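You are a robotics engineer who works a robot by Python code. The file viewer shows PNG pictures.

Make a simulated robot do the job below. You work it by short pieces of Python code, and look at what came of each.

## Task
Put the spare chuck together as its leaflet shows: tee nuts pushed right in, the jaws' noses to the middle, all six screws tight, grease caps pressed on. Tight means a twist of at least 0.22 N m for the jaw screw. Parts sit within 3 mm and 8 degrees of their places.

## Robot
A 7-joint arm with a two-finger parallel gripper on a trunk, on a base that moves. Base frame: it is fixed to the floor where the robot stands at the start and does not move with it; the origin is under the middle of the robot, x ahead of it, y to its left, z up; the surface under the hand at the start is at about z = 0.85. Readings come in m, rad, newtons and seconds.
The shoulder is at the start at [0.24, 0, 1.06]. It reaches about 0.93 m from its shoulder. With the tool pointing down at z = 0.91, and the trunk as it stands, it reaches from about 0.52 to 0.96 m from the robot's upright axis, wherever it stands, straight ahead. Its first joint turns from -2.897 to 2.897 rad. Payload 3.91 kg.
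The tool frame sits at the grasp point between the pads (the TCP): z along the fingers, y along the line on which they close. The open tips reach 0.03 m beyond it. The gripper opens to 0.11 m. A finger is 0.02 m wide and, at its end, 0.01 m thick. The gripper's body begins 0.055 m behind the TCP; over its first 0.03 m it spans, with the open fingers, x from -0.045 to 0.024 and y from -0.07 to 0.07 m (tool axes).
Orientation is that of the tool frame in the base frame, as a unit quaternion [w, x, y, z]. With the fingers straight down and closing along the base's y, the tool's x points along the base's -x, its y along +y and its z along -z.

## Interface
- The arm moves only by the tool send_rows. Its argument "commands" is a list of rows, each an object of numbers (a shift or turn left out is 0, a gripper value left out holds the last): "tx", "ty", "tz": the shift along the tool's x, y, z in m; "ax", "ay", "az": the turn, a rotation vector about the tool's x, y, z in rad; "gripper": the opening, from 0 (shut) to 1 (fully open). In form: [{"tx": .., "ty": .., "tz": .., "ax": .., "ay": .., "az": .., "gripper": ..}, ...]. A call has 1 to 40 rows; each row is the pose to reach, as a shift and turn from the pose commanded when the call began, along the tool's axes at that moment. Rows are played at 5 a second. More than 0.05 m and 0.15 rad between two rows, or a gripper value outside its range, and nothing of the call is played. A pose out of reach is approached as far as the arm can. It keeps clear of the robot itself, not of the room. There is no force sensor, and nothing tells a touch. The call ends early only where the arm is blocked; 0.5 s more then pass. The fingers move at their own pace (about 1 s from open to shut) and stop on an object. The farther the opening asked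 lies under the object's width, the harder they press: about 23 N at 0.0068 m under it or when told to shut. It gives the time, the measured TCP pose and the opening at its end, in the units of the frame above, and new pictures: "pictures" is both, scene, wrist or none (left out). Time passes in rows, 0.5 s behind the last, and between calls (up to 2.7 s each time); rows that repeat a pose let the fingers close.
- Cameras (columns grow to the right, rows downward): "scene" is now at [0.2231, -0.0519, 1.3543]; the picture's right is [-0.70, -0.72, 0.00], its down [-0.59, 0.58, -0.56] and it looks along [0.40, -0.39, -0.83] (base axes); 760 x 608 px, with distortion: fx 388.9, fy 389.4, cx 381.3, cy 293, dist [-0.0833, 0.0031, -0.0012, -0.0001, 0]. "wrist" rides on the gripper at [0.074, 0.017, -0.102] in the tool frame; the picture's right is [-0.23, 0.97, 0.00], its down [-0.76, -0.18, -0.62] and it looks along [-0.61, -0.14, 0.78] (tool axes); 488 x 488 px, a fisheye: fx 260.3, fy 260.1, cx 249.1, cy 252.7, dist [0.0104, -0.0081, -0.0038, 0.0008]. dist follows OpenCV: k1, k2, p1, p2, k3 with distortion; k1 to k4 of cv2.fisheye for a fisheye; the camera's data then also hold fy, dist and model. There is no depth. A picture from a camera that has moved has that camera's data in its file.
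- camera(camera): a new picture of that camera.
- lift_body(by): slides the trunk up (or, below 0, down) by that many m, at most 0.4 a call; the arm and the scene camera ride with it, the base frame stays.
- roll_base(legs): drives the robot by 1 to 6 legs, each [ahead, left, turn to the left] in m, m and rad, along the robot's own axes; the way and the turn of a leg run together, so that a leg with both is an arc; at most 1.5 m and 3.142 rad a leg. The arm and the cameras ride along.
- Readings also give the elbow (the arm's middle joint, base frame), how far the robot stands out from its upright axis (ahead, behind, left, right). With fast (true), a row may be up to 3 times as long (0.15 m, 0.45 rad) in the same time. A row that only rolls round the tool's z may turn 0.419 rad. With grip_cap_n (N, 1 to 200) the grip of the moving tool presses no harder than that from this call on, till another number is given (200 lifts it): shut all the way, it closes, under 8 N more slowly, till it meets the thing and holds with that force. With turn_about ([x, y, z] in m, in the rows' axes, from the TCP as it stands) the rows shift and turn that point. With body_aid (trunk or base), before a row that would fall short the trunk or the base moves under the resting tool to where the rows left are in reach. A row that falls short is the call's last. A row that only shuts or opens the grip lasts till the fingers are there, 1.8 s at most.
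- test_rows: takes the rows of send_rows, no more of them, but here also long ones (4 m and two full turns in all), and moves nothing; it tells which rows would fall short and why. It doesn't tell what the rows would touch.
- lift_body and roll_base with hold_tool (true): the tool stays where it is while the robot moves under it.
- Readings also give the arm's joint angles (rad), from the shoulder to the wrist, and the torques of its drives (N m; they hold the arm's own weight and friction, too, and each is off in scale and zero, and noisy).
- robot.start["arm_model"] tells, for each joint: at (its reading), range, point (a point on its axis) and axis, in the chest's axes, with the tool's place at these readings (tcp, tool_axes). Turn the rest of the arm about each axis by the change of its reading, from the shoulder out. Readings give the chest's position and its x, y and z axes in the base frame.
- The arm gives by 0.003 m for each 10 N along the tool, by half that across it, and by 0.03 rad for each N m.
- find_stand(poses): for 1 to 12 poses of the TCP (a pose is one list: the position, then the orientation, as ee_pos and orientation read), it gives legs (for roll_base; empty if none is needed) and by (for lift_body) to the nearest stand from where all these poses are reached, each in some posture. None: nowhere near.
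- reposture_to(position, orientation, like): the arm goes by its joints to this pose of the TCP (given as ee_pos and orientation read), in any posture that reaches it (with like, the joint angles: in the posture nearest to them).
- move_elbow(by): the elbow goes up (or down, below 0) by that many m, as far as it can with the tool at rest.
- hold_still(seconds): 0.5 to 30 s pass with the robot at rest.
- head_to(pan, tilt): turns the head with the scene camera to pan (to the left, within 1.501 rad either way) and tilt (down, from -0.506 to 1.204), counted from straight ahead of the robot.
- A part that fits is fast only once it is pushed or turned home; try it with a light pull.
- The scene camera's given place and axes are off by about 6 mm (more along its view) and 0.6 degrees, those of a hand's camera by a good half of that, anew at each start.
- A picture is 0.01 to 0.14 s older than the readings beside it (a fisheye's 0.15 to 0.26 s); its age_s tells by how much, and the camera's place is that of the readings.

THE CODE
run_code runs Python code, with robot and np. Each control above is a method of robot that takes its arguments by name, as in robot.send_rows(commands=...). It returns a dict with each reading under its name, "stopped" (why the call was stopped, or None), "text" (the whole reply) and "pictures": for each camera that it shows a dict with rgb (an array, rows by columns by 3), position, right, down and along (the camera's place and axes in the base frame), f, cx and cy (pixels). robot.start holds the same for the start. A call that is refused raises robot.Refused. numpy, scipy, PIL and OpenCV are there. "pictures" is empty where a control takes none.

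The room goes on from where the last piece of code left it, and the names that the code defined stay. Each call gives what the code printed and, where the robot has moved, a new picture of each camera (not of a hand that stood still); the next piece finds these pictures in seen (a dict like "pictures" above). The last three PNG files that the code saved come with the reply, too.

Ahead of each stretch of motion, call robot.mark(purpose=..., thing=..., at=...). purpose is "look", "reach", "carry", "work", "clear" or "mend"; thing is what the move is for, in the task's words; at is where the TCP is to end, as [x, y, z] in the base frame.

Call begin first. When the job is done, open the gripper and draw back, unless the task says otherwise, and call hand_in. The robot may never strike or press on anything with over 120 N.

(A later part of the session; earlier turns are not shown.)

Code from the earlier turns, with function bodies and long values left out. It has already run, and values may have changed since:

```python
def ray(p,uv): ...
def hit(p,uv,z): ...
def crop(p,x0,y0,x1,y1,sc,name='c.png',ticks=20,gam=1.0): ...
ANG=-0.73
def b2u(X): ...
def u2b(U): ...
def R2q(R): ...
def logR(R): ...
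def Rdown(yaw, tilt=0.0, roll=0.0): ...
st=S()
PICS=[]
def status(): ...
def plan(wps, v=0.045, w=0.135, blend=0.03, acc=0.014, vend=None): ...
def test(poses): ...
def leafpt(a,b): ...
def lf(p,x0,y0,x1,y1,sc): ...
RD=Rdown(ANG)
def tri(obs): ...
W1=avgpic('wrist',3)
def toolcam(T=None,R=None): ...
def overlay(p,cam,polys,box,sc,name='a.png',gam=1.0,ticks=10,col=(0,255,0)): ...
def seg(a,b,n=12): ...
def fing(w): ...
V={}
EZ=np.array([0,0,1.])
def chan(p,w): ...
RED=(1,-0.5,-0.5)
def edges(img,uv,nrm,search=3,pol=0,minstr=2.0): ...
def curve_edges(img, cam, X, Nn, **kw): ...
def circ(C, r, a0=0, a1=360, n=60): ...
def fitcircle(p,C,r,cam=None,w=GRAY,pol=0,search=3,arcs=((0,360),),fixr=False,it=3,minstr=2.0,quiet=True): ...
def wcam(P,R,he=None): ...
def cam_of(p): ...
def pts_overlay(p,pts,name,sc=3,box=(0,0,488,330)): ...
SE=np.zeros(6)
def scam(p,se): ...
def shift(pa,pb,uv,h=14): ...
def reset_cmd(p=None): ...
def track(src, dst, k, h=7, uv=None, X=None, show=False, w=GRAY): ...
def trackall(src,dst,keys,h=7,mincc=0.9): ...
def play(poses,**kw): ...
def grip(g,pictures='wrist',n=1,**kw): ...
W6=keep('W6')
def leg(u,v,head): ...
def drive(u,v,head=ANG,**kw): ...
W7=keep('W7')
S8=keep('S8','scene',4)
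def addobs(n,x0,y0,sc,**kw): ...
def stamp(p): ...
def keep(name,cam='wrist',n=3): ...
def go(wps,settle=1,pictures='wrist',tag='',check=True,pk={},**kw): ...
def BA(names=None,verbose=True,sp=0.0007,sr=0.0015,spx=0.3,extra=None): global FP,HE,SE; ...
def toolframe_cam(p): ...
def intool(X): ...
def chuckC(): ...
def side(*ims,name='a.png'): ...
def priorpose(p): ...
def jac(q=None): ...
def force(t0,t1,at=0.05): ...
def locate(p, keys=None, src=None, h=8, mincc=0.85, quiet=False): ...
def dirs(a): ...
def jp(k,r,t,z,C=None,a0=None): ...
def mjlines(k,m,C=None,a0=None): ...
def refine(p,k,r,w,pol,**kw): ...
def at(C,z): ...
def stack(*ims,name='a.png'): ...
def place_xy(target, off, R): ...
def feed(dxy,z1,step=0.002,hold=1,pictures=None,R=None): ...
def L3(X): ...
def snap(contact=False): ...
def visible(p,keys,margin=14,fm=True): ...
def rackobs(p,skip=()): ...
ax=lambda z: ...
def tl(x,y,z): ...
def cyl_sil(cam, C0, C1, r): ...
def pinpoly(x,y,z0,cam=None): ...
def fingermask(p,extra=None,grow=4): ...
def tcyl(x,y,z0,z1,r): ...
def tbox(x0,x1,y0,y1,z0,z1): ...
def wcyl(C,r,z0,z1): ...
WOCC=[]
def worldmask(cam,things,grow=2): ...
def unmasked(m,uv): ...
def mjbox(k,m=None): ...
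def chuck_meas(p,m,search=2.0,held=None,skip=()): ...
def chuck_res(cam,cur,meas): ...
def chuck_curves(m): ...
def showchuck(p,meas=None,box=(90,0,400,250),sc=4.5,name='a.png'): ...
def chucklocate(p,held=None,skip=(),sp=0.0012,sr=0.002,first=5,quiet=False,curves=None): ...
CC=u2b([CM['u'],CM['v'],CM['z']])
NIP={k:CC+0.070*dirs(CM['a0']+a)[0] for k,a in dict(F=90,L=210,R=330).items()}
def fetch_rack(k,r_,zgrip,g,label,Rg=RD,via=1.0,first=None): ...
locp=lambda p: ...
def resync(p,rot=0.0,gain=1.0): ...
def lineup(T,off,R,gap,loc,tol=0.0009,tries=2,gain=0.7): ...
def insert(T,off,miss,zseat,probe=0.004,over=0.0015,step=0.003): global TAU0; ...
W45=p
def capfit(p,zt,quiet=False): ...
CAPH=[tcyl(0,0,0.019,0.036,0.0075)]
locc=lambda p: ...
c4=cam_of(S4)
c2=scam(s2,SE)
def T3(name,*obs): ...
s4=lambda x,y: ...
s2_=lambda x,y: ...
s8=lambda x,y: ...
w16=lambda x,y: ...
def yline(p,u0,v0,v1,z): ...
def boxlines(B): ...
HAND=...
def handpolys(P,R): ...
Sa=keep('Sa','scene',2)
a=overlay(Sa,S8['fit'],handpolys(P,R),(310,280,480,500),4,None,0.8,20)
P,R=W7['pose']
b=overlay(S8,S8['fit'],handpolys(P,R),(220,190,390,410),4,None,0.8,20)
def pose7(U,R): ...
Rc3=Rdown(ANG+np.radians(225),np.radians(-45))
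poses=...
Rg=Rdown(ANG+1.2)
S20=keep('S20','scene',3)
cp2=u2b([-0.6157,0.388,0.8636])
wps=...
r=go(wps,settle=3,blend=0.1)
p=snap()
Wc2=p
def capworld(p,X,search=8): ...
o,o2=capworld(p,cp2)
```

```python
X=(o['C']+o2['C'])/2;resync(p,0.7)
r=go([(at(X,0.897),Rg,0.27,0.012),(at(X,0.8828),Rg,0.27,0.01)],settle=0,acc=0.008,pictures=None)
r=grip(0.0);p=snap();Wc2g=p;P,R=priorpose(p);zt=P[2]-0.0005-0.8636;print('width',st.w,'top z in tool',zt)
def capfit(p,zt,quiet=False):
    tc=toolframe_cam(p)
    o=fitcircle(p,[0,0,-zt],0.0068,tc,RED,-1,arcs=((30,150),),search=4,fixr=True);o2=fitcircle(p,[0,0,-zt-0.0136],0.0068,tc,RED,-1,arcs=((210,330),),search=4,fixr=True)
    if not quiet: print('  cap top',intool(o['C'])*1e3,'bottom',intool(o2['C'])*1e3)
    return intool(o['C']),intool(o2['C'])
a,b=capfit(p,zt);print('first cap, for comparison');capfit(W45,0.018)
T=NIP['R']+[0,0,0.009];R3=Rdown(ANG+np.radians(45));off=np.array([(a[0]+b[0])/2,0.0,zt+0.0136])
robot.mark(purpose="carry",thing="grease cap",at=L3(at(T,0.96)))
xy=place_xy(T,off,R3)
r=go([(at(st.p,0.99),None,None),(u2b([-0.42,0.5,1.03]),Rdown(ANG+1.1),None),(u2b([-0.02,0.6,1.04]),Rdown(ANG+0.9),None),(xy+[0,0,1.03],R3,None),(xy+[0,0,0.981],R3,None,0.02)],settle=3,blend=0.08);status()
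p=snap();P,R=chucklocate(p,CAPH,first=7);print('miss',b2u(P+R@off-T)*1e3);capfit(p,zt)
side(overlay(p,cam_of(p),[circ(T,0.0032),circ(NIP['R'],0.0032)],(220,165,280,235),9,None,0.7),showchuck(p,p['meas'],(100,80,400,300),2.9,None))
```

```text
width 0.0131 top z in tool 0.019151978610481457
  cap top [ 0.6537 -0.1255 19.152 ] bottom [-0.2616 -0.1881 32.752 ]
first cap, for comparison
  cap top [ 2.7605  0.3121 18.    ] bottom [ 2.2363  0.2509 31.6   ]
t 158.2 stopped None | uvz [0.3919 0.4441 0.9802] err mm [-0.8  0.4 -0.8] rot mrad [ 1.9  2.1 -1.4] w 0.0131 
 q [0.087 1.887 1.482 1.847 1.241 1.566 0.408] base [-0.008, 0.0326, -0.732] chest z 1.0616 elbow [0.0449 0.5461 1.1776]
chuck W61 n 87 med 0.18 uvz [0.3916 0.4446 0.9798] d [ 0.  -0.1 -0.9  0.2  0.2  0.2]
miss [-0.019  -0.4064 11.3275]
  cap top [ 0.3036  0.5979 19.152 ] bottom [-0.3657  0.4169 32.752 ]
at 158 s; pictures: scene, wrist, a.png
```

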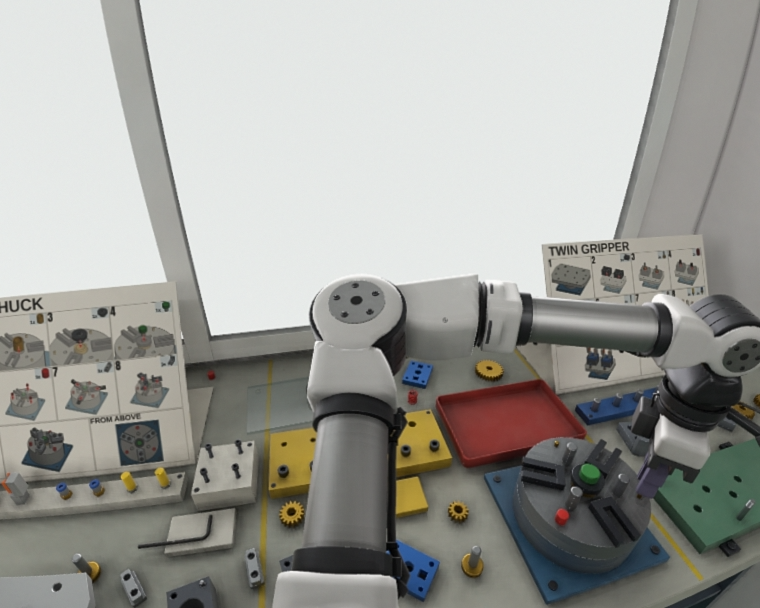

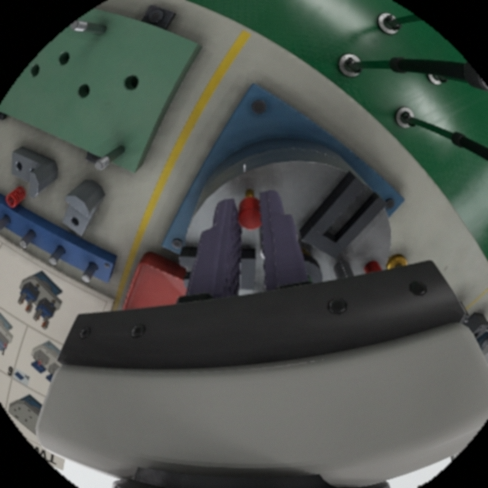

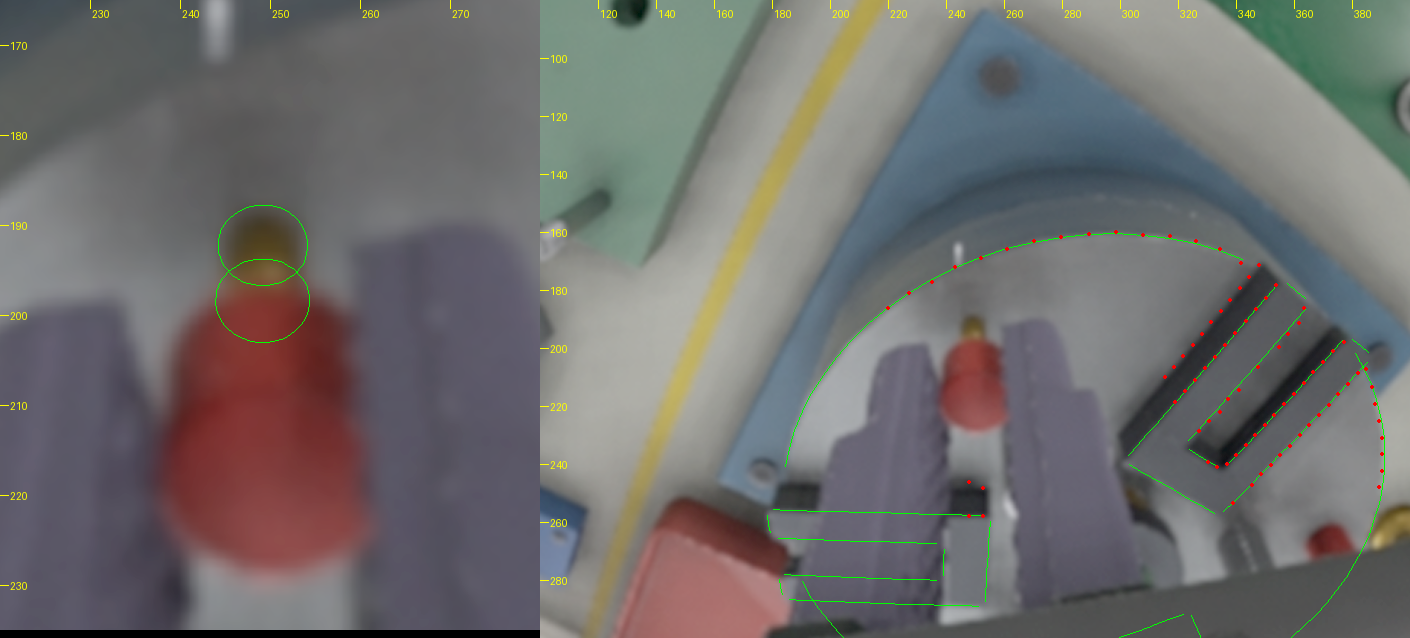

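```python
off[0]=0.0001;resync(p,0.7,0.7)
p,miss=lineup(T,off,R3,0.003,locc,tol=0.0009)
TAU0=np.array(st.last['joint torques'])
zs=CC[2]+off[2]
F=feed(-miss*0.6,zs+0.004)
if F[2]<5:
    F=feed(None,zs-0.001,step=0.0025,hold=1)
    robot.mark(purpose="work",thing="grease cap",at=L3(at(T,0.9703)))
    p0=at(st.p,0)
    r=play([(st.p,R3,0.19)],pictures=None)
    r=play([(p0+[0,0,0.968],R3,0.19),(p0+[0,0,0.975],R3,0.19),(p0+[0,0,0.975],R3,0.0),(p0+[0,0,0.974],R3,0.0)],pictures=None);print(st.w)
    F=feed(None,0.9585,step=0.004,hold=3,pictures='wrist');p=snap(True);P,R=chucklocate(p,sp=0.002)
```

```text
chuck W62 n 88 med 0.16 uvz [0.3915 0.4457 0.9714] d [ 0.7 -0.1 -0.5  0.2  0.1  0.4]
  miss mm [-0.1986  0.9337  3.0028]
chuck W63 n 81 med 0.19 uvz [0.3913 0.4448 0.9716] d [ 0.5 -0.6 -0.   0.3  0.   0.5]
  miss mm [-0.4027 -0.0149  3.1146]
feed z cmd 0.9634 read 0.9635 (err 0.1) F [-0.2  0.3  1.1] w 0.0131
feed z cmd 0.9584 read 0.9619 (err 3.5) F [-0.6  0.6  6.5] w 0.0131
0.0002
feed z cmd 0.9585 read 0.9716 (err 13.1) F [-2.8  2.  28.1] w 0.0002
chuck W64 n 104 med 0.19 uvz [0.3916 0.4449 0.9707] d [-0.1 -0.1 -1.1  0.1  0.2  0.3]
at 167 s; pictures: scene, wrist
```

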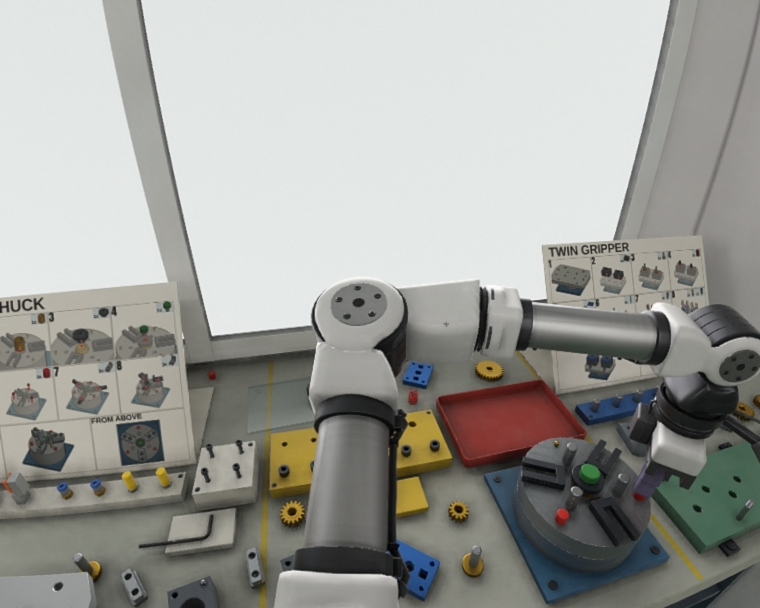

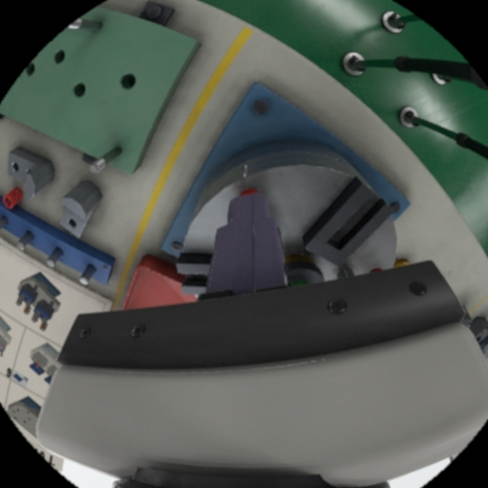

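```python
def boxpts(B,n=5):
    B=np.asarray(B);lo,hi=B.min(0),B.max(0);g=np.stack(np.meshgrid(*[np.linspace(lo[i],hi[i],n) for i in range(3)]),-1).reshape(-1,3);return g
def sph(c,r,n=60):
    i=np.arange(n)+0.5;ph=np.arccos(1-2*i/n);th=np.pi*(1+5**.5)*i;return np.array(c)+r*np.stack([np.cos(th)*np.sin(ph),np.sin(th)*np.sin(ph),np.cos(ph)],1)
HP=dict(body=boxpts(tbox(-0.045,0.024,-0.07,0.07,-0.085,-0.055)),body2=boxpts(tbox(-0.04,0.026,-0.06,0.06,-0.105,-0.085)),cam=boxpts(tbox(0.055,0.11,-0.005,0.042,-0.14,-0.085)),neck=tcyl(0,0,-0.17,-0.1,0.04),wrist=sph([0,0,-0.205],0.058),fing=boxpts(tbox(-0.011,0.011,-0.035,0.035,-0.055,0.03)))
def d_leaf(U):
    a=np.array([0.683,0.858]);b=np.array([0.836,1.112]);e=(b-a)/np.linalg.norm(b-a);q=U[:,1:]-a;s=np.clip(q@e,0,np.linalg.norm(b-a));d2=np.linalg.norm(q-s[:,None]*e,axis=1);du=np.maximum(np.maximum(U[:,0]+0.215,-0.64-U[:,0]),0);return np.hypot(d2,du)
def clear(P,R):
    o={}
    for k,X in HP.items():
        U=b2u(X@R.T+P);o[k]=np.round(np.array([d_leaf(U).min(),0.96-U[:,1].max(),U[:,2].min()-0.85])*1e3).astype(int).tolist()
    return o
C3=u2b([-0.2247,0.9102,0.85])
def cap3pose(psi,th):
    R=Rdown(ANG+np.radians(180+psi),np.radians(-th));dn=R.T@[0,0,-1.];h=0.002+(0.0105-0.004)*np.sin(np.radians(th))
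    off=np.array([-0.004,0,0.03])+h*dn;return R,off,C3-R@off
for psi,th in ((45,35),(45,40),(50,40),(40,40)):
    R,off3,P=cap3pose(psi,th);print(psi,th,b2u(P),'wrist',b2u(P+R@[0,0,-0.205]));print('  at',clear(P,R));print('  up',clear(P+[0,0,0.03],R))
```

```text
45 35 [-0.2148  0.9003  0.8826] wrist [-0.1317  0.8172  1.0505]
  at {'body': [58, 19, 52], 'body2': [53, 37, 79], 'cam': [77, 1, 134], 'neck': [41, 64, 92], 'wrist': [29, 86, 143], 'fing': [108, 16, 2]}
  up {'body': [43, 19, 82], 'body2': [39, 37, 109], 'cam': [62, 1, 164], 'neck': [35, 64, 122], 'wrist': [27, 86, 173], 'fing': [92, 16, 32]}
45 40 [-0.2132  0.8987  0.8817] wrist [-0.1201  0.8056  1.0388]
  at {'body': [60, 24, 45], 'body2': [54, 43, 71], 'cam': [73, 11, 132], 'neck': [48, 71, 83], 'wrist': [41, 98, 131], 'fing': [107, 17, 2]}
  up {'body': [45, 24, 75], 'body2': [39, 43, 101], 'cam': [58, 11, 162], 'neck': [45, 71, 113], 'wrist': [37, 98, 161], 'fing': [92, 17, 32]}
50 40 [-0.2123  0.8998  0.8817] wrist [-0.1113  0.8151  1.0388]
  at {'body': [63, 18, 45], 'body2': [57, 37, 71], 'cam': [75, 9, 132], 'neck': [58, 66, 83], 'wrist': [50, 87, 131], 'fing': [109, 16, 2]}
  up {'body': [48, 18, 75], 'body2': [42, 37, 101], 'cam': [60, 9, 162], 'neck': [54, 66, 113], 'wrist': [46, 87, 161], 'fing': [94, 16, 32]}
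40 40 [-0.2143  0.8978  0.8817] wrist [-0.1296  0.7968  1.0388]
  at {'body': [56, 30, 45], 'body2': [49, 50, 71], 'cam': [70, 13, 132], 'neck': [38, 77, 83], 'wrist': [31, 108, 131], 'fing': [106, 19, 2]}
  up {'body': [41, 30, 75], 'body2': [35, 50, 101], 'cam': [55, 13, 162], 'neck': [35, 77, 113], 'wrist': [28, 108, 161], 'fing': [90, 19, 32]}
at 167 s; pictures: none, as the robot has not moved
```

```python
F=feed(None,0.9555,hold=1)
WOCC.append(wcyl(NIP['R'],0.007,0.927,0.941))
Rc3,off3,P3=cap3pose(45,43)
robot.mark(purpose="reach",thing="grease cap",at=L3(P3))
A1=P3+u2b([0.06,-0.03,0.06])
wps=[(at(st.p,0.975),None,0.0,0.01),(at(st.p,1.02),None,0.1),(u2b([0.18,0.62,1.05]),Rdown(ANG+np.radians(135),np.radians(-10)),0.25),(u2b([-0.03,0.78,1.0]),Rdown(ANG+np.radians(215),np.radians(-38)),0.25),(A1,Rc3,0.25,0.03)]
pp=plan(wps,blend=0.08);print(len(pp),test(plan(wps+[(P3+[0,0,0.03],Rc3,None),(P3,Rc3,None)],blend=0.08)))
print(np.min([np.min([v for v in clear(P,R).values()],0) for P,R,g in pp[-12:]],0))
r=go(wps,settle=3,blend=0.08);status()
p=snap();Wc3=p;S21=keep('S21','scene',2)
```

```text
feed z cmd 0.9555 read 0.9715 (err 16.0) F [-2.7  2.2 32.1] w 0.0002
33 every row is in reach
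[40 47 62]
t 175.7 stopped None | uvz [-0.1529  0.8656  0.9422] err mm [-1.2  1.9  1.1] rot mrad [-3.5  0.5 -3. ] w 0.0274 
 q [-0.84   1.759  1.686  1.571  2.136  1.431 -1.592] base [-0.008, 0.0326, -0.732] chest z 1.063 elbow [-0.2642  0.4709  1.1279]
at 176 s; pictures: scene, wrist
```

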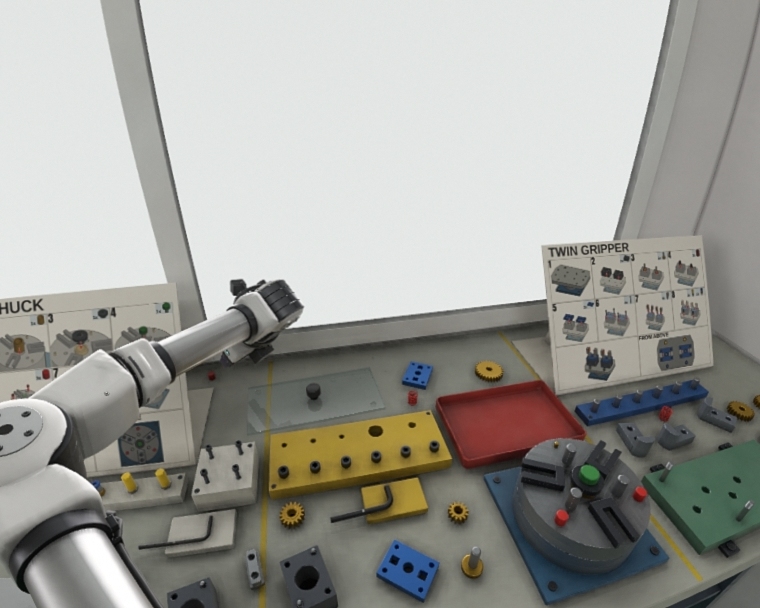

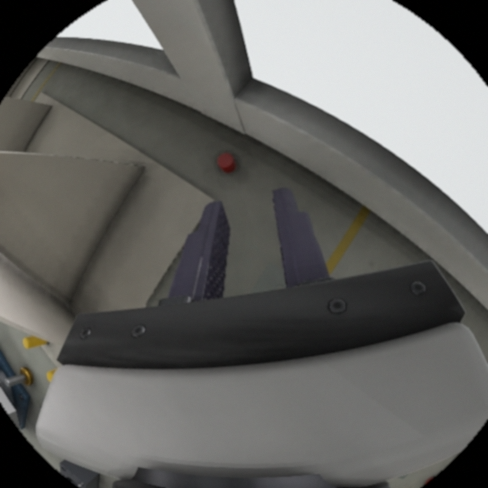

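```python
c=cam_of(p)
for n,uv,z in [('strut rear',(143,165),0.853),('strut front',(70,305),0.853),('foot corner',(222,200),0.853),('frame1',(243,133),0.85),('frame2',(400,215),0.85),('frame3',(130,83),0.85),('yellow',(364,211),0.85)]: print(n,b2u(hit(c,uv,z)))
o,o2=capworld(p,C3+[0,0,0.0136])
X,e=tri([(c,(243,133)),(c2,(130+(690-495)/3.85,380+387/3.85)),(c4,(480+207/4.5,255+455/4.5))]);print('frame joint',b2u(X),e)
X,e=tri([(c,(252,78)),(c2,(130+(678-495)/3.85,380+283/3.85)),(c4,(480+233/4.5,255+345/4.5))]);print('glass corner',b2u(X),e)
crop(p,130,40,400,260,4,'a.png',10,0.7)
```

```text
strut rear [-0.3017  0.8688  0.853 ]
strut front [-0.2951  0.696   0.853 ]
foot corner [-0.2091  0.882   0.853 ]
frame1 [-0.2332  0.9455  0.85  ]
frame2 [-0.0753  0.9601  0.85  ]
frame3 [-0.4091  0.9449  0.85  ]
yellow [-0.1045  0.9429  0.85  ]
  cap top [-0.2245  0.9111  0.8636] r 6.87 n 36 bottom [-0.2255  0.9115  0.85  ]
frame joint [-0.218   0.9346  0.8753] [array([1.7, 2.7]), array([0.7, 0.6]), array([-1.1, -1.8])]
glass corner [-0.218   0.9572  0.9235] [array([0.2, 1. ]), array([0.8, 0.4]), array([-0.6, -1. ])]
at 176 s; pictures: a.png
```

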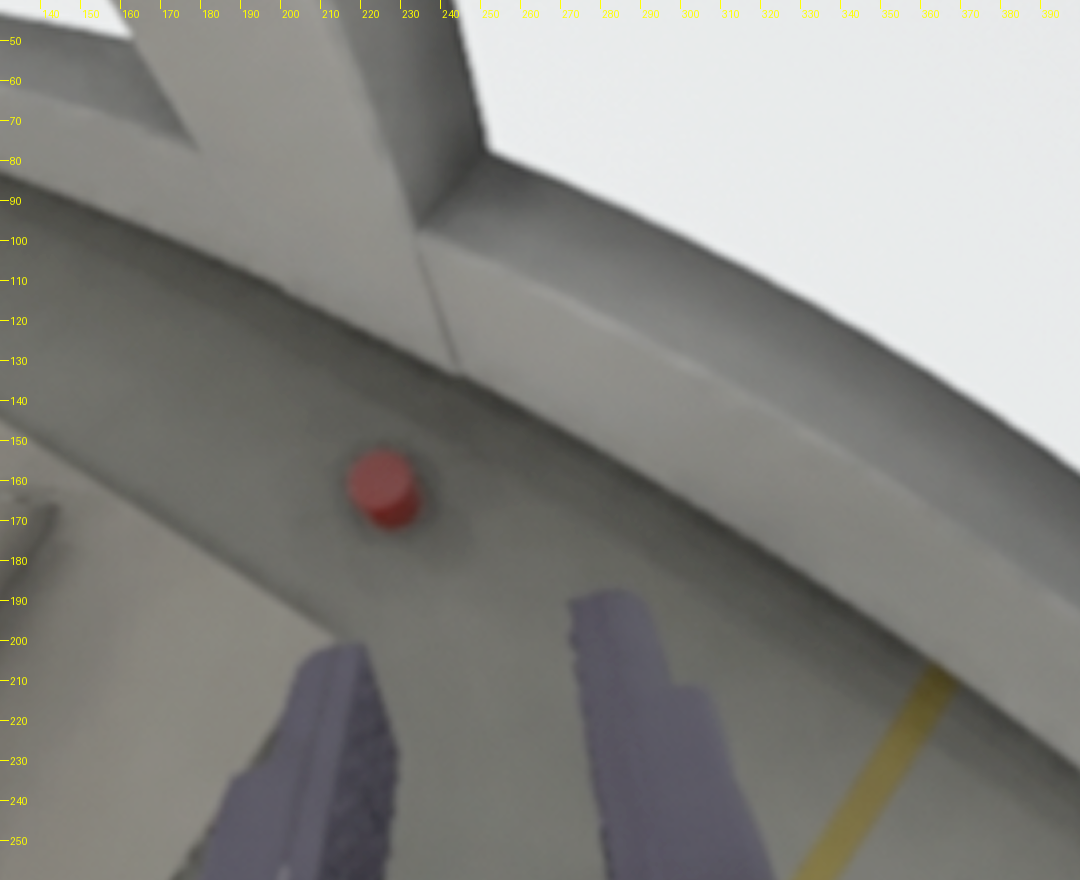

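```python
c21=scam(S21,SE);c20=scam(S20,SE)
a=crop(S20,170,310,290,390,7,None,10,0.8);b=crop(S21,200,260,320,380,6,None,10,0.8);side(a,b)
for n,ow,o2_,o4 in [('front top',(233.5,98),(176.2,459.2),(530.2,336.3)),('bottom',(244.5,133.5),(180.6,480.5),(526,356))]:
    print(n,[ (b2u(X),e) for X,e in [tri([(c,ow),(c2,o2_),(c4,o4)])]])
# lines along u: intersect the planes seen by two cameras
def uline(obs):
    A=[];b=[]
    for cc,uv in obs:
        o=b2u(cc['position']);d=b2u(ray(cc,uv));n=np.array([-d[2],d[1]]);n/=np.linalg.norm(n);A.append(n);b.append(n@o[1:])
    return np.linalg.lstsq(np.array(A),np.array(b),rcond=None)[0]
print('bottom edge',uline([(c,(244.5,133.5)),(c,(364,204)),(c2,(180.6,480.5)),(c2,(258,464))]))
print('top front edge',uline([(c,(233.5,98)),(c,(340,152)),(c2,(176.2,459.2)),(c4,(530.2,336.3))]))
print('glass edge',uline([(c,(252,78)),(c,(340,121)),(c2,(177.5,453.5)),(c4,(531.8,331.7))]))
```

```text
front top [(array([-0.2177,  0.936 ,  0.9248]), [array([-0. ,  0.7]), array([1.2, 0.6]), array([-0.8, -1.2])])]
bottom [(array([-0.2179,  0.9355,  0.8745]), [array([1.1, 1.9]), array([0.9, 0.6]), array([-1.1, -1.6])])]
bottom edge [0.937 0.876]
top front edge [0.9382 0.9231]
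glass edge [0.9591 0.9218]
at 176 s; pictures: a.png
```

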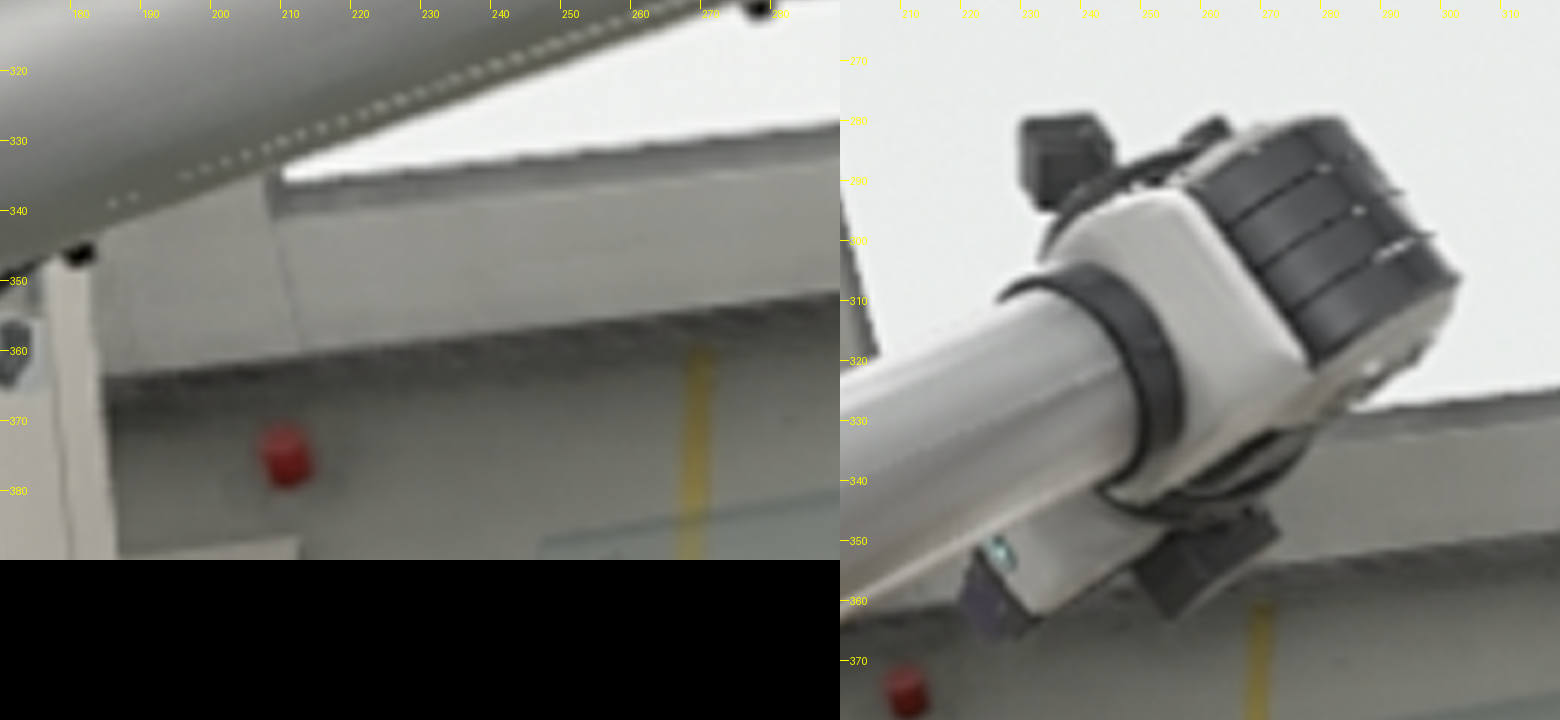

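```python
def dbox(U,lo,hi): return np.linalg.norm(np.maximum(np.maximum(np.array(lo)-U,U-np.array(hi)),0),axis=1)
def fingpts(w):
    o=[]
    for s in(-1,1):
        for z,t in((0.03,0.010),(0.02,0.012),(0.011,0.014),(0.009,0.019),(-0.02,0.021),(-0.055,0.024)):
            o+=[[x,s*(w/2+y),z] for x in(-0.0108,0,0.0108) for y in(0,t)]
    return np.array(o)
HP=dict(body=boxpts(tbox(-0.045,0.024,-0.06,0.06,-0.085,-0.055),7),body2=boxpts(tbox(-0.04,0.024,-0.058,0.058,-0.105,-0.085)),cam=sph([0.08,0.019,-0.111],0.027),neck=tcyl(0,0,-0.17,-0.1,0.04),wrist=sph([0,0,-0.205],0.055),fing=fingpts(0.023))
def clear(P,R):
    o={}
    for k,X in HP.items():
        U=b2u(X@R.T+P);fr=np.minimum(np.minimum(dbox(U,(-1,0.936,0.875),(1,1,0.923)),dbox(U,(-0.27,0.936,0.875),(-0.217,1,2))),0.958-U[:,1])
        o[k]=np.round(np.array([min(d_leaf(U).min(),(U[:,0]+0.293).min()),fr.min(),U[:,2].min()-0.85])*1e3).astype(int).tolist()
    return o
C3=at((o['C']+o2['C'])/2,0.85);print(b2u(C3))
for psi in (30,35,40,45):
    for th in (43,50,55):
        R,of,P=cap3pose(psi,th);a=np.array(list(clear(P,R).values()));b=np.array(list(clear(P+R@[0,0,-0.025]+[0,0,0.005],R).values()));print(psi,th,'leaf',a[:,0].tolist(),'frame',a[:,1].tolist(),'bench',a[0,2],'| back: leaf',b[:,0].min(),'frame',b[:,1].min())
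```

```text
[-0.225   0.9113  0.85  ]
30 43 leaf [35, 45, 72, 21, 17, 43] frame [31, 59, 25, 76, 122, 10] bench 41 | back: leaf 22 frame 19
30 50 leaf [40, 47, 64, 28, 26, 45] frame [37, 64, 45, 88, 142, 9] bench 30 | back: leaf 24 frame 22
30 55 leaf [43, 49, 61, 34, 33, 45] frame [42, 68, 59, 92, 151, 9] bench 22 | back: leaf 24 frame 24
35 43 leaf [40, 48, 75, 32, 27, 44] frame [26, 53, 24, 75, 120, 8] bench 41 | back: leaf 28 frame 17
35 50 leaf [46, 50, 69, 41, 38, 45] frame [31, 57, 43, 82, 138, 8] bench 30 | back: leaf 28 frame 20
35 55 leaf [50, 49, 66, 47, 45, 46] frame [35, 60, 57, 85, 142, 8] bench 22 | back: leaf 26 frame 22
40 43 leaf [46, 52, 78, 42, 38, 45] frame [21, 48, 22, 71, 115, 7] bench 41 | back: leaf 33 frame 16
40 50 leaf [52, 52, 73, 53, 50, 45] frame [24, 51, 41, 75, 129, 8] bench 30 | back: leaf 32 frame 18
40 55 leaf [56, 51, 71, 60, 58, 46] frame [28, 53, 55, 78, 132, 7] bench 22 | back: leaf 33 frame 20
45 43 leaf [52, 56, 79, 53, 49, 45] frame [16, 42, 20, 65, 104, 5] bench 41 | back: leaf 37 frame 14
45 50 leaf [59, 54, 77, 65, 61, 46] frame [19, 44, 40, 68, 119, 7] bench 30 | back: leaf 38 frame 16
45 55 leaf [63, 54, 76, 73, 70, 47] frame [21, 45, 53, 71, 121, 7] bench 22 | back: leaf 42 frame 18
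at 176 s; pictures: none, as the robot has not moved
```

```python
Rc3,off3,P3=cap3pose(38,46);resync(p,0.7)
B1=P3+Rc3@[0,0,-0.026]+[0,0,0.004]
wps=[(B1+u2b([0.015,-0.008,0.012]),Rc3,0.215,0.02),(B1,Rc3,0.215,0.01)]
pp=plan(wps,acc=0.008);print(np.min([np.min(list(clear(P,R).values()),0) for P,R,g in pp],0))
r=go(wps,settle=3,acc=0.008);status()
p=snap();P,R=priorpose(p);c=cam_of(p)
o=fitcircle(p,C3+[0,0,0.0136],0.0069,c,RED,-1,search=6,quiet=False);print('cap bottom in tool',R.T@(at(o['C'],0.85)-P)*1e3,'want',off3*1e3)
overlay(p,c,[circ(o['C'],0.0069),circ(at(o['C'],0.85),0.0069)],(200,150,300,240),7,'a.png',0.7)
```

```text
[26 18 24]
t 177.6 stopped None | uvz [-0.2008  0.8828  0.9025] err mm [ 0.  -1.6  0. ] rot mrad [-1.7 -3.5 -1.3] w 0.0245 
 q [-0.92   1.698  1.751  1.552  2.257  1.234 -1.492] base [-0.008, 0.0326, -0.732] chest z 1.063 elbow [-0.2839  0.4528  1.1041]
  circle uvz [-0.2249  0.9114  0.8636] r 7.01 mm rms 0.24 px n 39
cap bottom in tool [-11.7613  -0.93    63.1269] want [-8.8021  0.     34.6373]
at 178 s; pictures: scene, wrist, a.png
```

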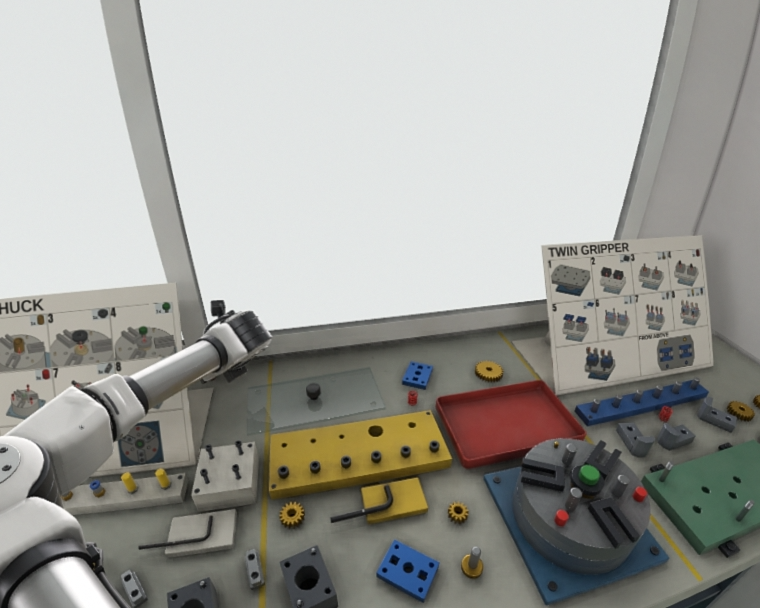

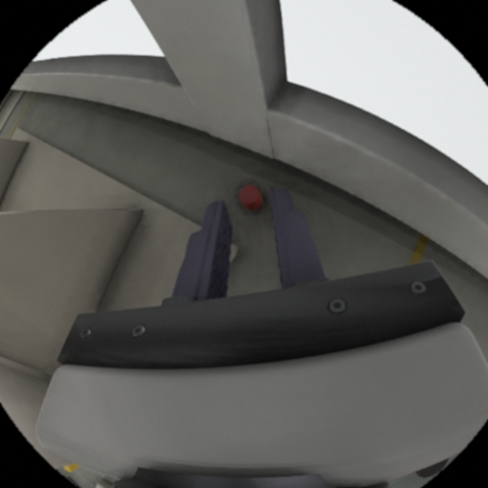

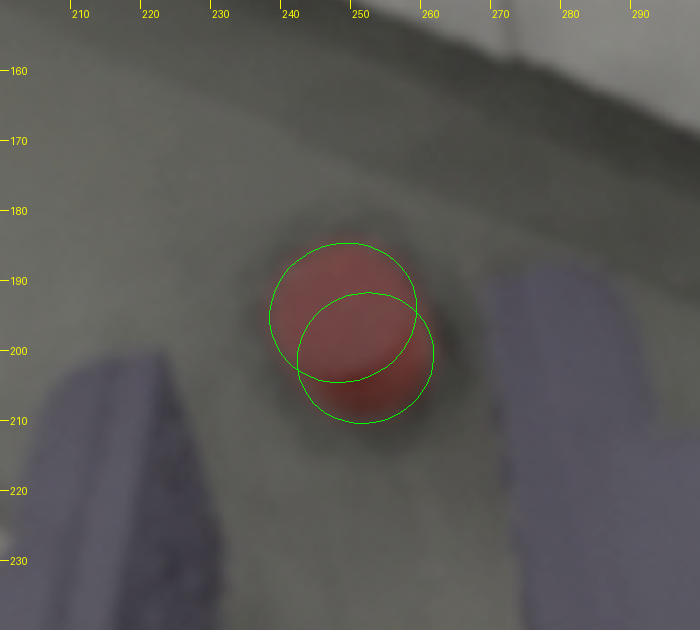

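```python
resync(p,0.7);C3=at(o['C'],0.85);Rc3,off3,P3=cap3pose(38,46);P3=P3+[0,0,0.0005]
r=go([(P3,Rc3,0.215,0.008)],settle=0,acc=0.006,pictures=None);print(force(TAU0*0+np.array(r['joint torques']),r['joint torques']),st.mp-st.p)
r=grip(0.0);print('width',st.w);p=snap();Wc3g=p;P,R=priorpose(p);P=P-[0,0,0.0005]
o=fitcircle(p,C3+[0,0,0.0136],0.0069,wcam(P,R),RED,-1,search=5,quiet=False);off=R.T@(at(o['C'],0.85)-P);up=R.T@EZ;print('cap bottom in tool',off*1e3,up)
robot.mark(purpose="carry",thing="grease cap",at=L3(at(NIP['F'],0.96)))
wps=[(st.p+Rc3@[0,0,-0.02]+[0,0,0.008],None,None,0.012),(A1+[0,0,0.0],Rc3,None)]
pp=plan(wps);print(np.min([np.min(list(clear(P_,R_).values()),0) for P_,R_,g in pp],0))
RF=Rdown(ANG+np.radians(50),np.radians(-46));T=NIP['F']+[0,0,0.009]
PF=T+[0,0,0.012]-RF@off
wps+=[(u2b([0.0,0.76,1.01]),Rdown(ANG+np.radians(180),np.radians(-46)),None),(u2b([0.2,0.66,1.04]),Rdown(ANG+np.radians(90),np.radians(-46)),None),(PF+[0,0,0.04],RF,None),(PF,RF,None,0.02)]
pp=plan(wps,blend=0.05);print(len(pp),test(pp));print(np.min([np.min(list(clear(P_,R_).values()),0) for P_,R_,g in pp],0))
overlay(p,wcam(P,R),[circ(o['C'],0.0069),circ(at(o['C'],0.85),0.0069)],(215,180,285,245),8,'a.png',0.7)
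```

```text
[0. 0. 0.] [0.0008 0.0011 0.0004]
width 0.013
  circle uvz [-0.225   0.9115  0.8636] r 6.89 mm rms 0.21 px n 36
cap bottom in tool [-8.8188  0.2824 35.0882] [ 0.7199 -0.0001 -0.694 ]
[30  8 11]
30 every row is in reach
[29  8 11]
at 180 s; pictures: scene, wrist, a.png
```

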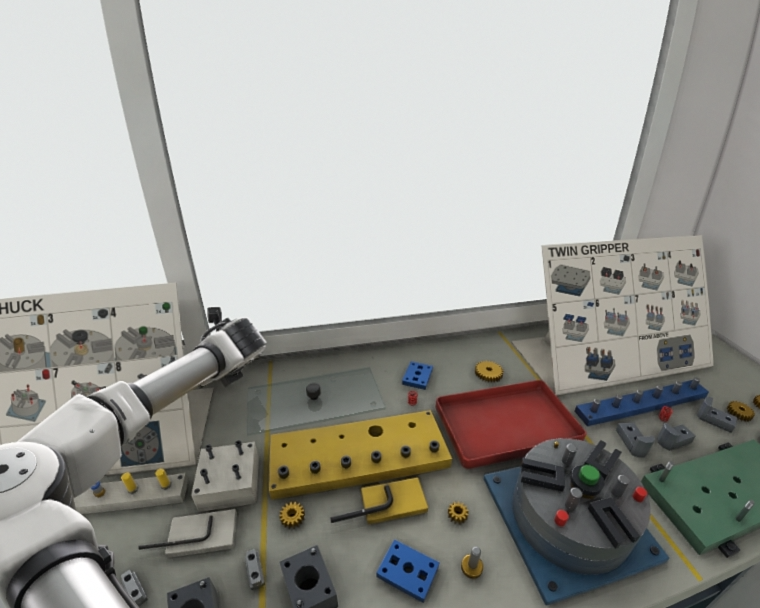

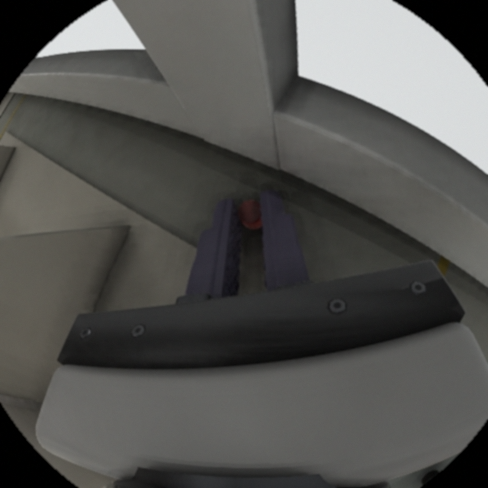

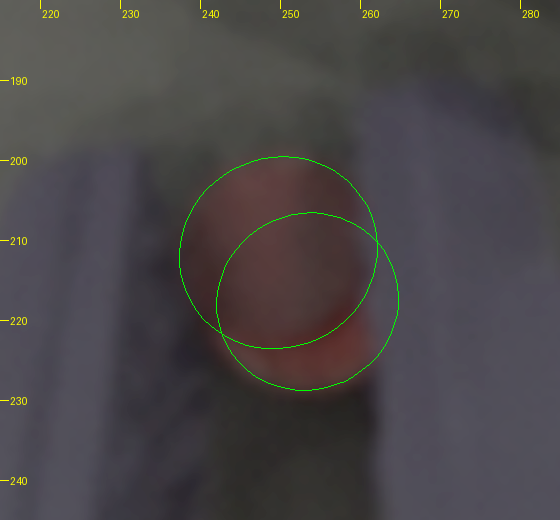

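```python
RF=Rdown(ANG+np.radians(30),np.radians(-46));PF=T+[0,0,0.012]-RF@off
wps=wps[:2]+[(u2b([0.0,0.76,1.01]),Rdown(ANG+np.radians(175),np.radians(-46)),None),(u2b([0.2,0.66,1.04]),Rdown(ANG+np.radians(80),np.radians(-46)),None),(PF+[0,0,0.04],RF,None),(PF,RF,None,0.02)]
r=go(wps,settle=3,blend=0.05);status()
CAPH3=[sph(off+0.007*up,0.011)]
p=snap();P,R=chucklocate(p,CAPH3,first=6)
o=fitcircle(p,P+R@off+[0,0,0.0136],0.0069,cam_of(p),RED,-1,search=4,quiet=False);print('cap bottom in tool',R.T@(o['C']-[0,0,0.0136]-P)*1e3);print('miss',b2u(P+R@off-T)*1e3)
side(overlay(p,cam_of(p),[circ(o['C'],0.0069),circ(o['C']-[0,0,0.0136],0.0069),(circ(NIP['F'],0.003),(255,255,0))],(215,180,285,245),8,None,0.7),showchuck(p,p['meas'],(60,20,420,300),2.4,None))
```

```text
NOT MOVED: would fall short: row 29, 30, 31, 32, 33, 34, 35 (row 29: joint 2, 6 at its end (1 is at the shoulder); short by 0.008 m and 2.513 rad; another posture of the arm reaches the last pose; with body_aid the robot looks for a place from which the rows are in reach)
Traceback (most recent call last):
  File "code94", line 4, in <module>
    r=go(wps,settle=3,blend=0.05);status()
  File "code35", line 6, in go
    if 'every row is in reach' not in t: print('NOT MOVED:',t);raise RuntimeError('unreachable')
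                                                               ^^^^^^^^^^^^^^^^^^^^^^^^^^^^^^^^^
RuntimeError: unreachable
at 180 s; pictures: scene, wrist
```

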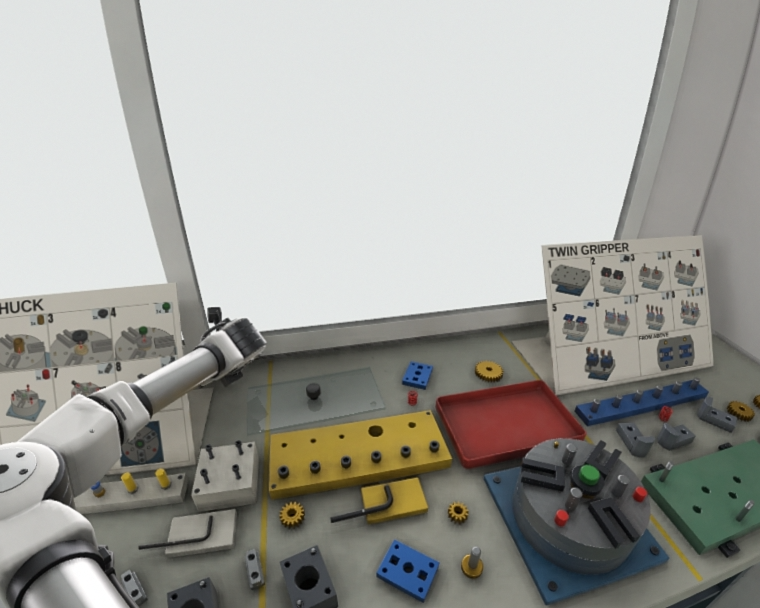

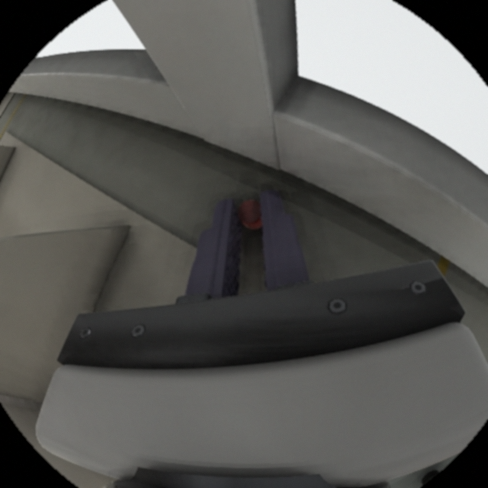

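```python
def mkrows(poses):
    rows=[];prev=np.zeros(3)
    for p,R,g in poses:
        t=st.R.T@(np.asarray(p)-st.p);a=logR(st.R.T@R);n=np.linalg.norm(a)
        if n>1e-6: a=min([a*(1+2*np.pi*k/n) for k in(-1,0,1)],key=lambda b:np.linalg.norm(b-prev))
        prev=a;row=dict(tx=float(t[0]),ty=float(t[1]),tz=float(t[2]),ax=float(a[0]),ay=float(a[1]),az=float(a[2]))
        if g is not None: row['gripper']=float(np.clip(g,0,1))
        rows.append(row)
    return rows
r=go(wps,settle=3,blend=0.05);status()
CAPH3=[sph(off+0.007*up,0.011)]
p=snap();P,R=chucklocate(p,CAPH3,first=6)
o=fitcircle(p,P+R@off+[0,0,0.0136],0.0069,cam_of(p),RED,-1,search=4,quiet=False);print('cap bottom in tool',R.T@(o['C']-[0,0,0.0136]-P)*1e3);print('miss',b2u(P+R@off-T)*1e3)
side(overlay(p,cam_of(p),[circ(o['C'],0.0069),circ(o['C']-[0,0,0.0136],0.0069),(circ(NIP['F'],0.003),(255,255,0))],(215,180,285,245),8,None,0.7),showchuck(p,p['meas'],(60,20,420,300),2.4,None))
```

```text
t 187.4 stopped None | uvz [0.3218 0.5663 0.9784] err mm [-0.2 -0.3 -0. ] rot mrad [ 1.1 -1.6 -0.9] w 0.013 
 q [-0.25   1.45   1.299  1.578  0.923  1.587  1.206] base [-0.008, 0.0326, -0.732] chest z 1.0618 elbow [-0.0761  0.5657  1.0279]
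chuck W68 n 249 med 0.29 uvz [0.3229 0.5668 0.9781] d [-0.6 -0.8 -0.  -0.7 -0.3 -1.9]
  circle uvz [0.3322 0.5503 0.961 ] r 6.47 mm rms 0.27 px n 37
cap bottom in tool [-8.8828  0.129  35.0222]
miss [ 1.4025  0.5532 11.6807]
at 187 s; pictures: scene, wrist, a.png
```

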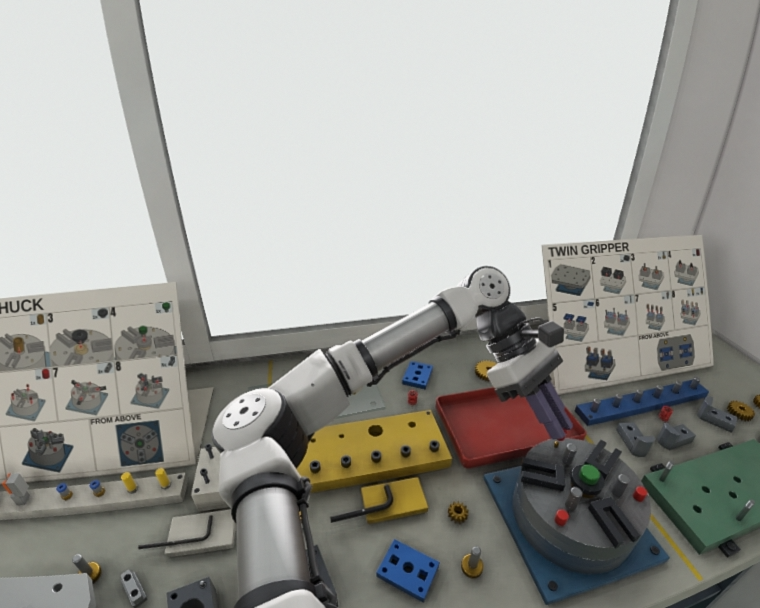

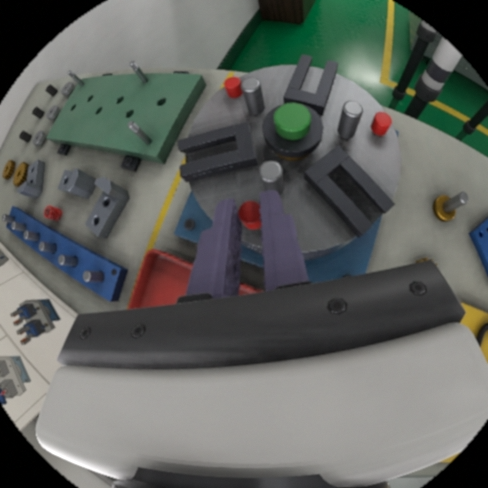

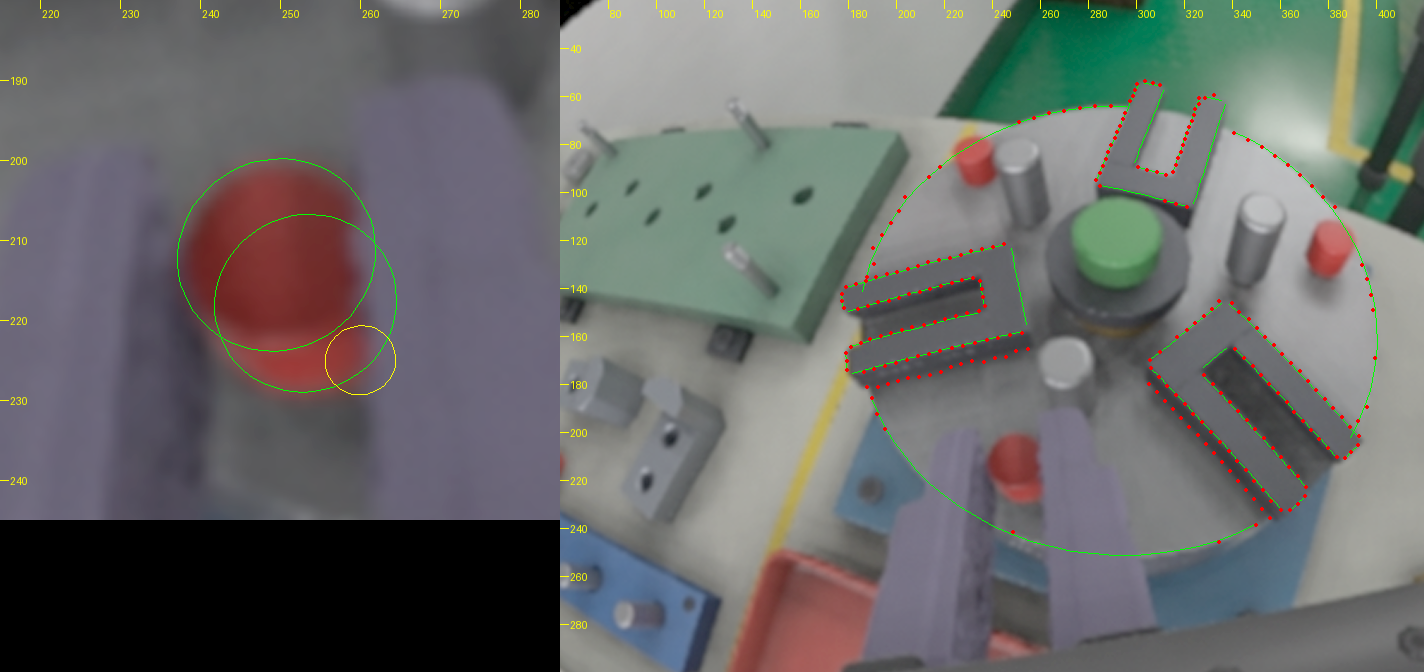

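```python
def lineup(T,off,R,gap,loc,tol=0.0009,tries=2,gain=0.7):
    for i in range(tries):
        Q=T+[0,0,gap]-R@off
        go([(at(Q,(Q[2]+st.p[2])/2),R,None,0.004),(Q,R,None,0.003)],settle=3,acc=0.004,check=False)
        p=snap();P,Rm=loc(p);miss=b2u(P+Rm@off-T);print('  miss mm',miss*1e3)
        if np.linalg.norm(miss[:2])<tol: st.p[2]=P[2];break
        resync(p,0,gain);gap=max(gap-0.001,0.0015)
    return p,miss
resync(p,0.7,0.8);off=np.array([-0.00885,0.00015,0.03505])
loc3=lambda p:chucklocate(p,CAPH3)
p,miss=lineup(T,off,RF,0.003,loc3,tol=0.0008)
TAU0=np.array(st.last['joint torques'])
zs=CC[2]-(RF@off)[2]
F=feed(-miss*0.6,zs+0.004)
if F[2]<4:
    F=feed(None,zs,step=0.0025,hold=2,pictures='wrist');p=snap(True);P,R=loc3(p);print('cap bottom rel. face',b2u(P+R@off-NIP['F'])*1e3)
```

```text
chuck W69 n 247 med 0.29 uvz [0.3205 0.5667 0.9694] d [ 0.2  0.   0.1 -0.4  0.3 -2.1]
  miss mm [-0.8791  0.5401  2.9725]
chuck W70 n 251 med 0.31 uvz [0.3214 0.5668 0.9686] d [ 0.7 -0.1 -0.2 -1.1 -0.5 -1.8]
  miss mm [-0.0076  0.6974  2.1422]
feed z cmd 0.9614 read 0.9624 (err 1.0) F [-0.3  0.8  0.6] w 0.013
feed z cmd 0.9574 read 0.9588 (err 1.4) F [0.4 1.2 3. ] w 0.013
chuck W71 n 244 med 0.30 uvz [0.321  0.566  0.9592] d [ 0.6 -0.8  0.2 -0.5 -0.4  0.1]
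cap bottom rel. face [-0.3626 -0.177   1.7789]
at 192 s; pictures: scene, wrist
```

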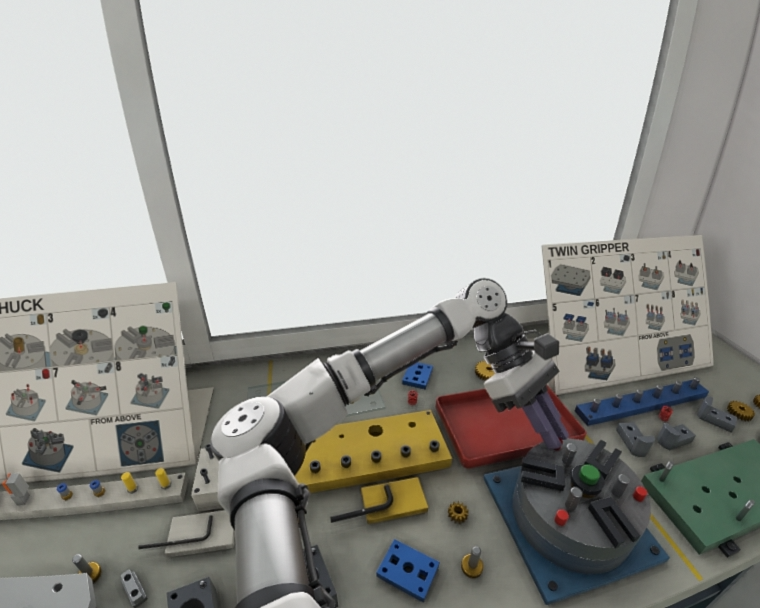

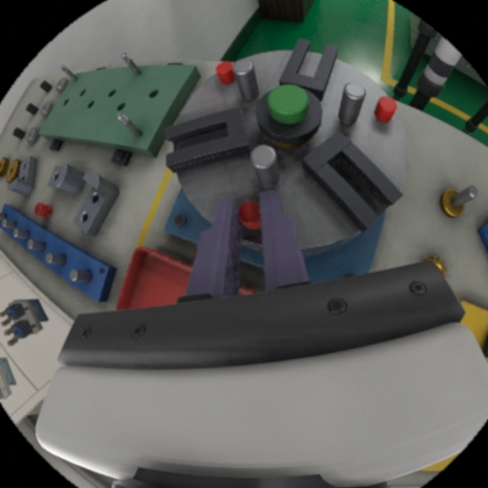

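```python
robot.mark(purpose="work",thing="grease cap",at=L3(at(NIP['F'],0.9703)))
r=play([(st.p,RF,0.19)],pictures=None)
Rv=Rdown(ANG+np.radians(30));Nf=at(NIP['F'],0)+u2b([0.0003,0.0,0])
r=go([(st.p+[0,0,0.017]+RF@[0,0,-0.004],RF,0.19,0.012),(Nf+[0,0,0.98],Rv,0.0),(Nf+[0,0,0.974],Rv,0.0,0.006)],settle=0,pictures=None,blend=0.005);TAU0=np.array(r['joint torques']);print(st.w,st.mp[2])
F=feed(None,0.955,step=0.004,hold=3,pictures='wrist');p=snap(True);P,R=chucklocate(p,sp=0.002);print(b2u(P-NIP['F'])*1e3);WOCC.append(wcyl(NIP['F'],0.007,0.927,0.941))
crop(Wc2,100,150,185,240,9,'a.png',10,0.7)
```

```text
0.0 0.9741
feed z cmd 0.9550 read 0.9717 (err 16.7) F [-2.1  2.  31.7] w 0.0
chuck W72 n 168 med 0.31 uvz [0.332  0.549  0.9715] d [-0.4 -0.1 -1.1  2.2  0.1 -0.4]
[ 1.2341 -0.594  44.757 ]
at 197 s; pictures: scene, wrist, a.png
```

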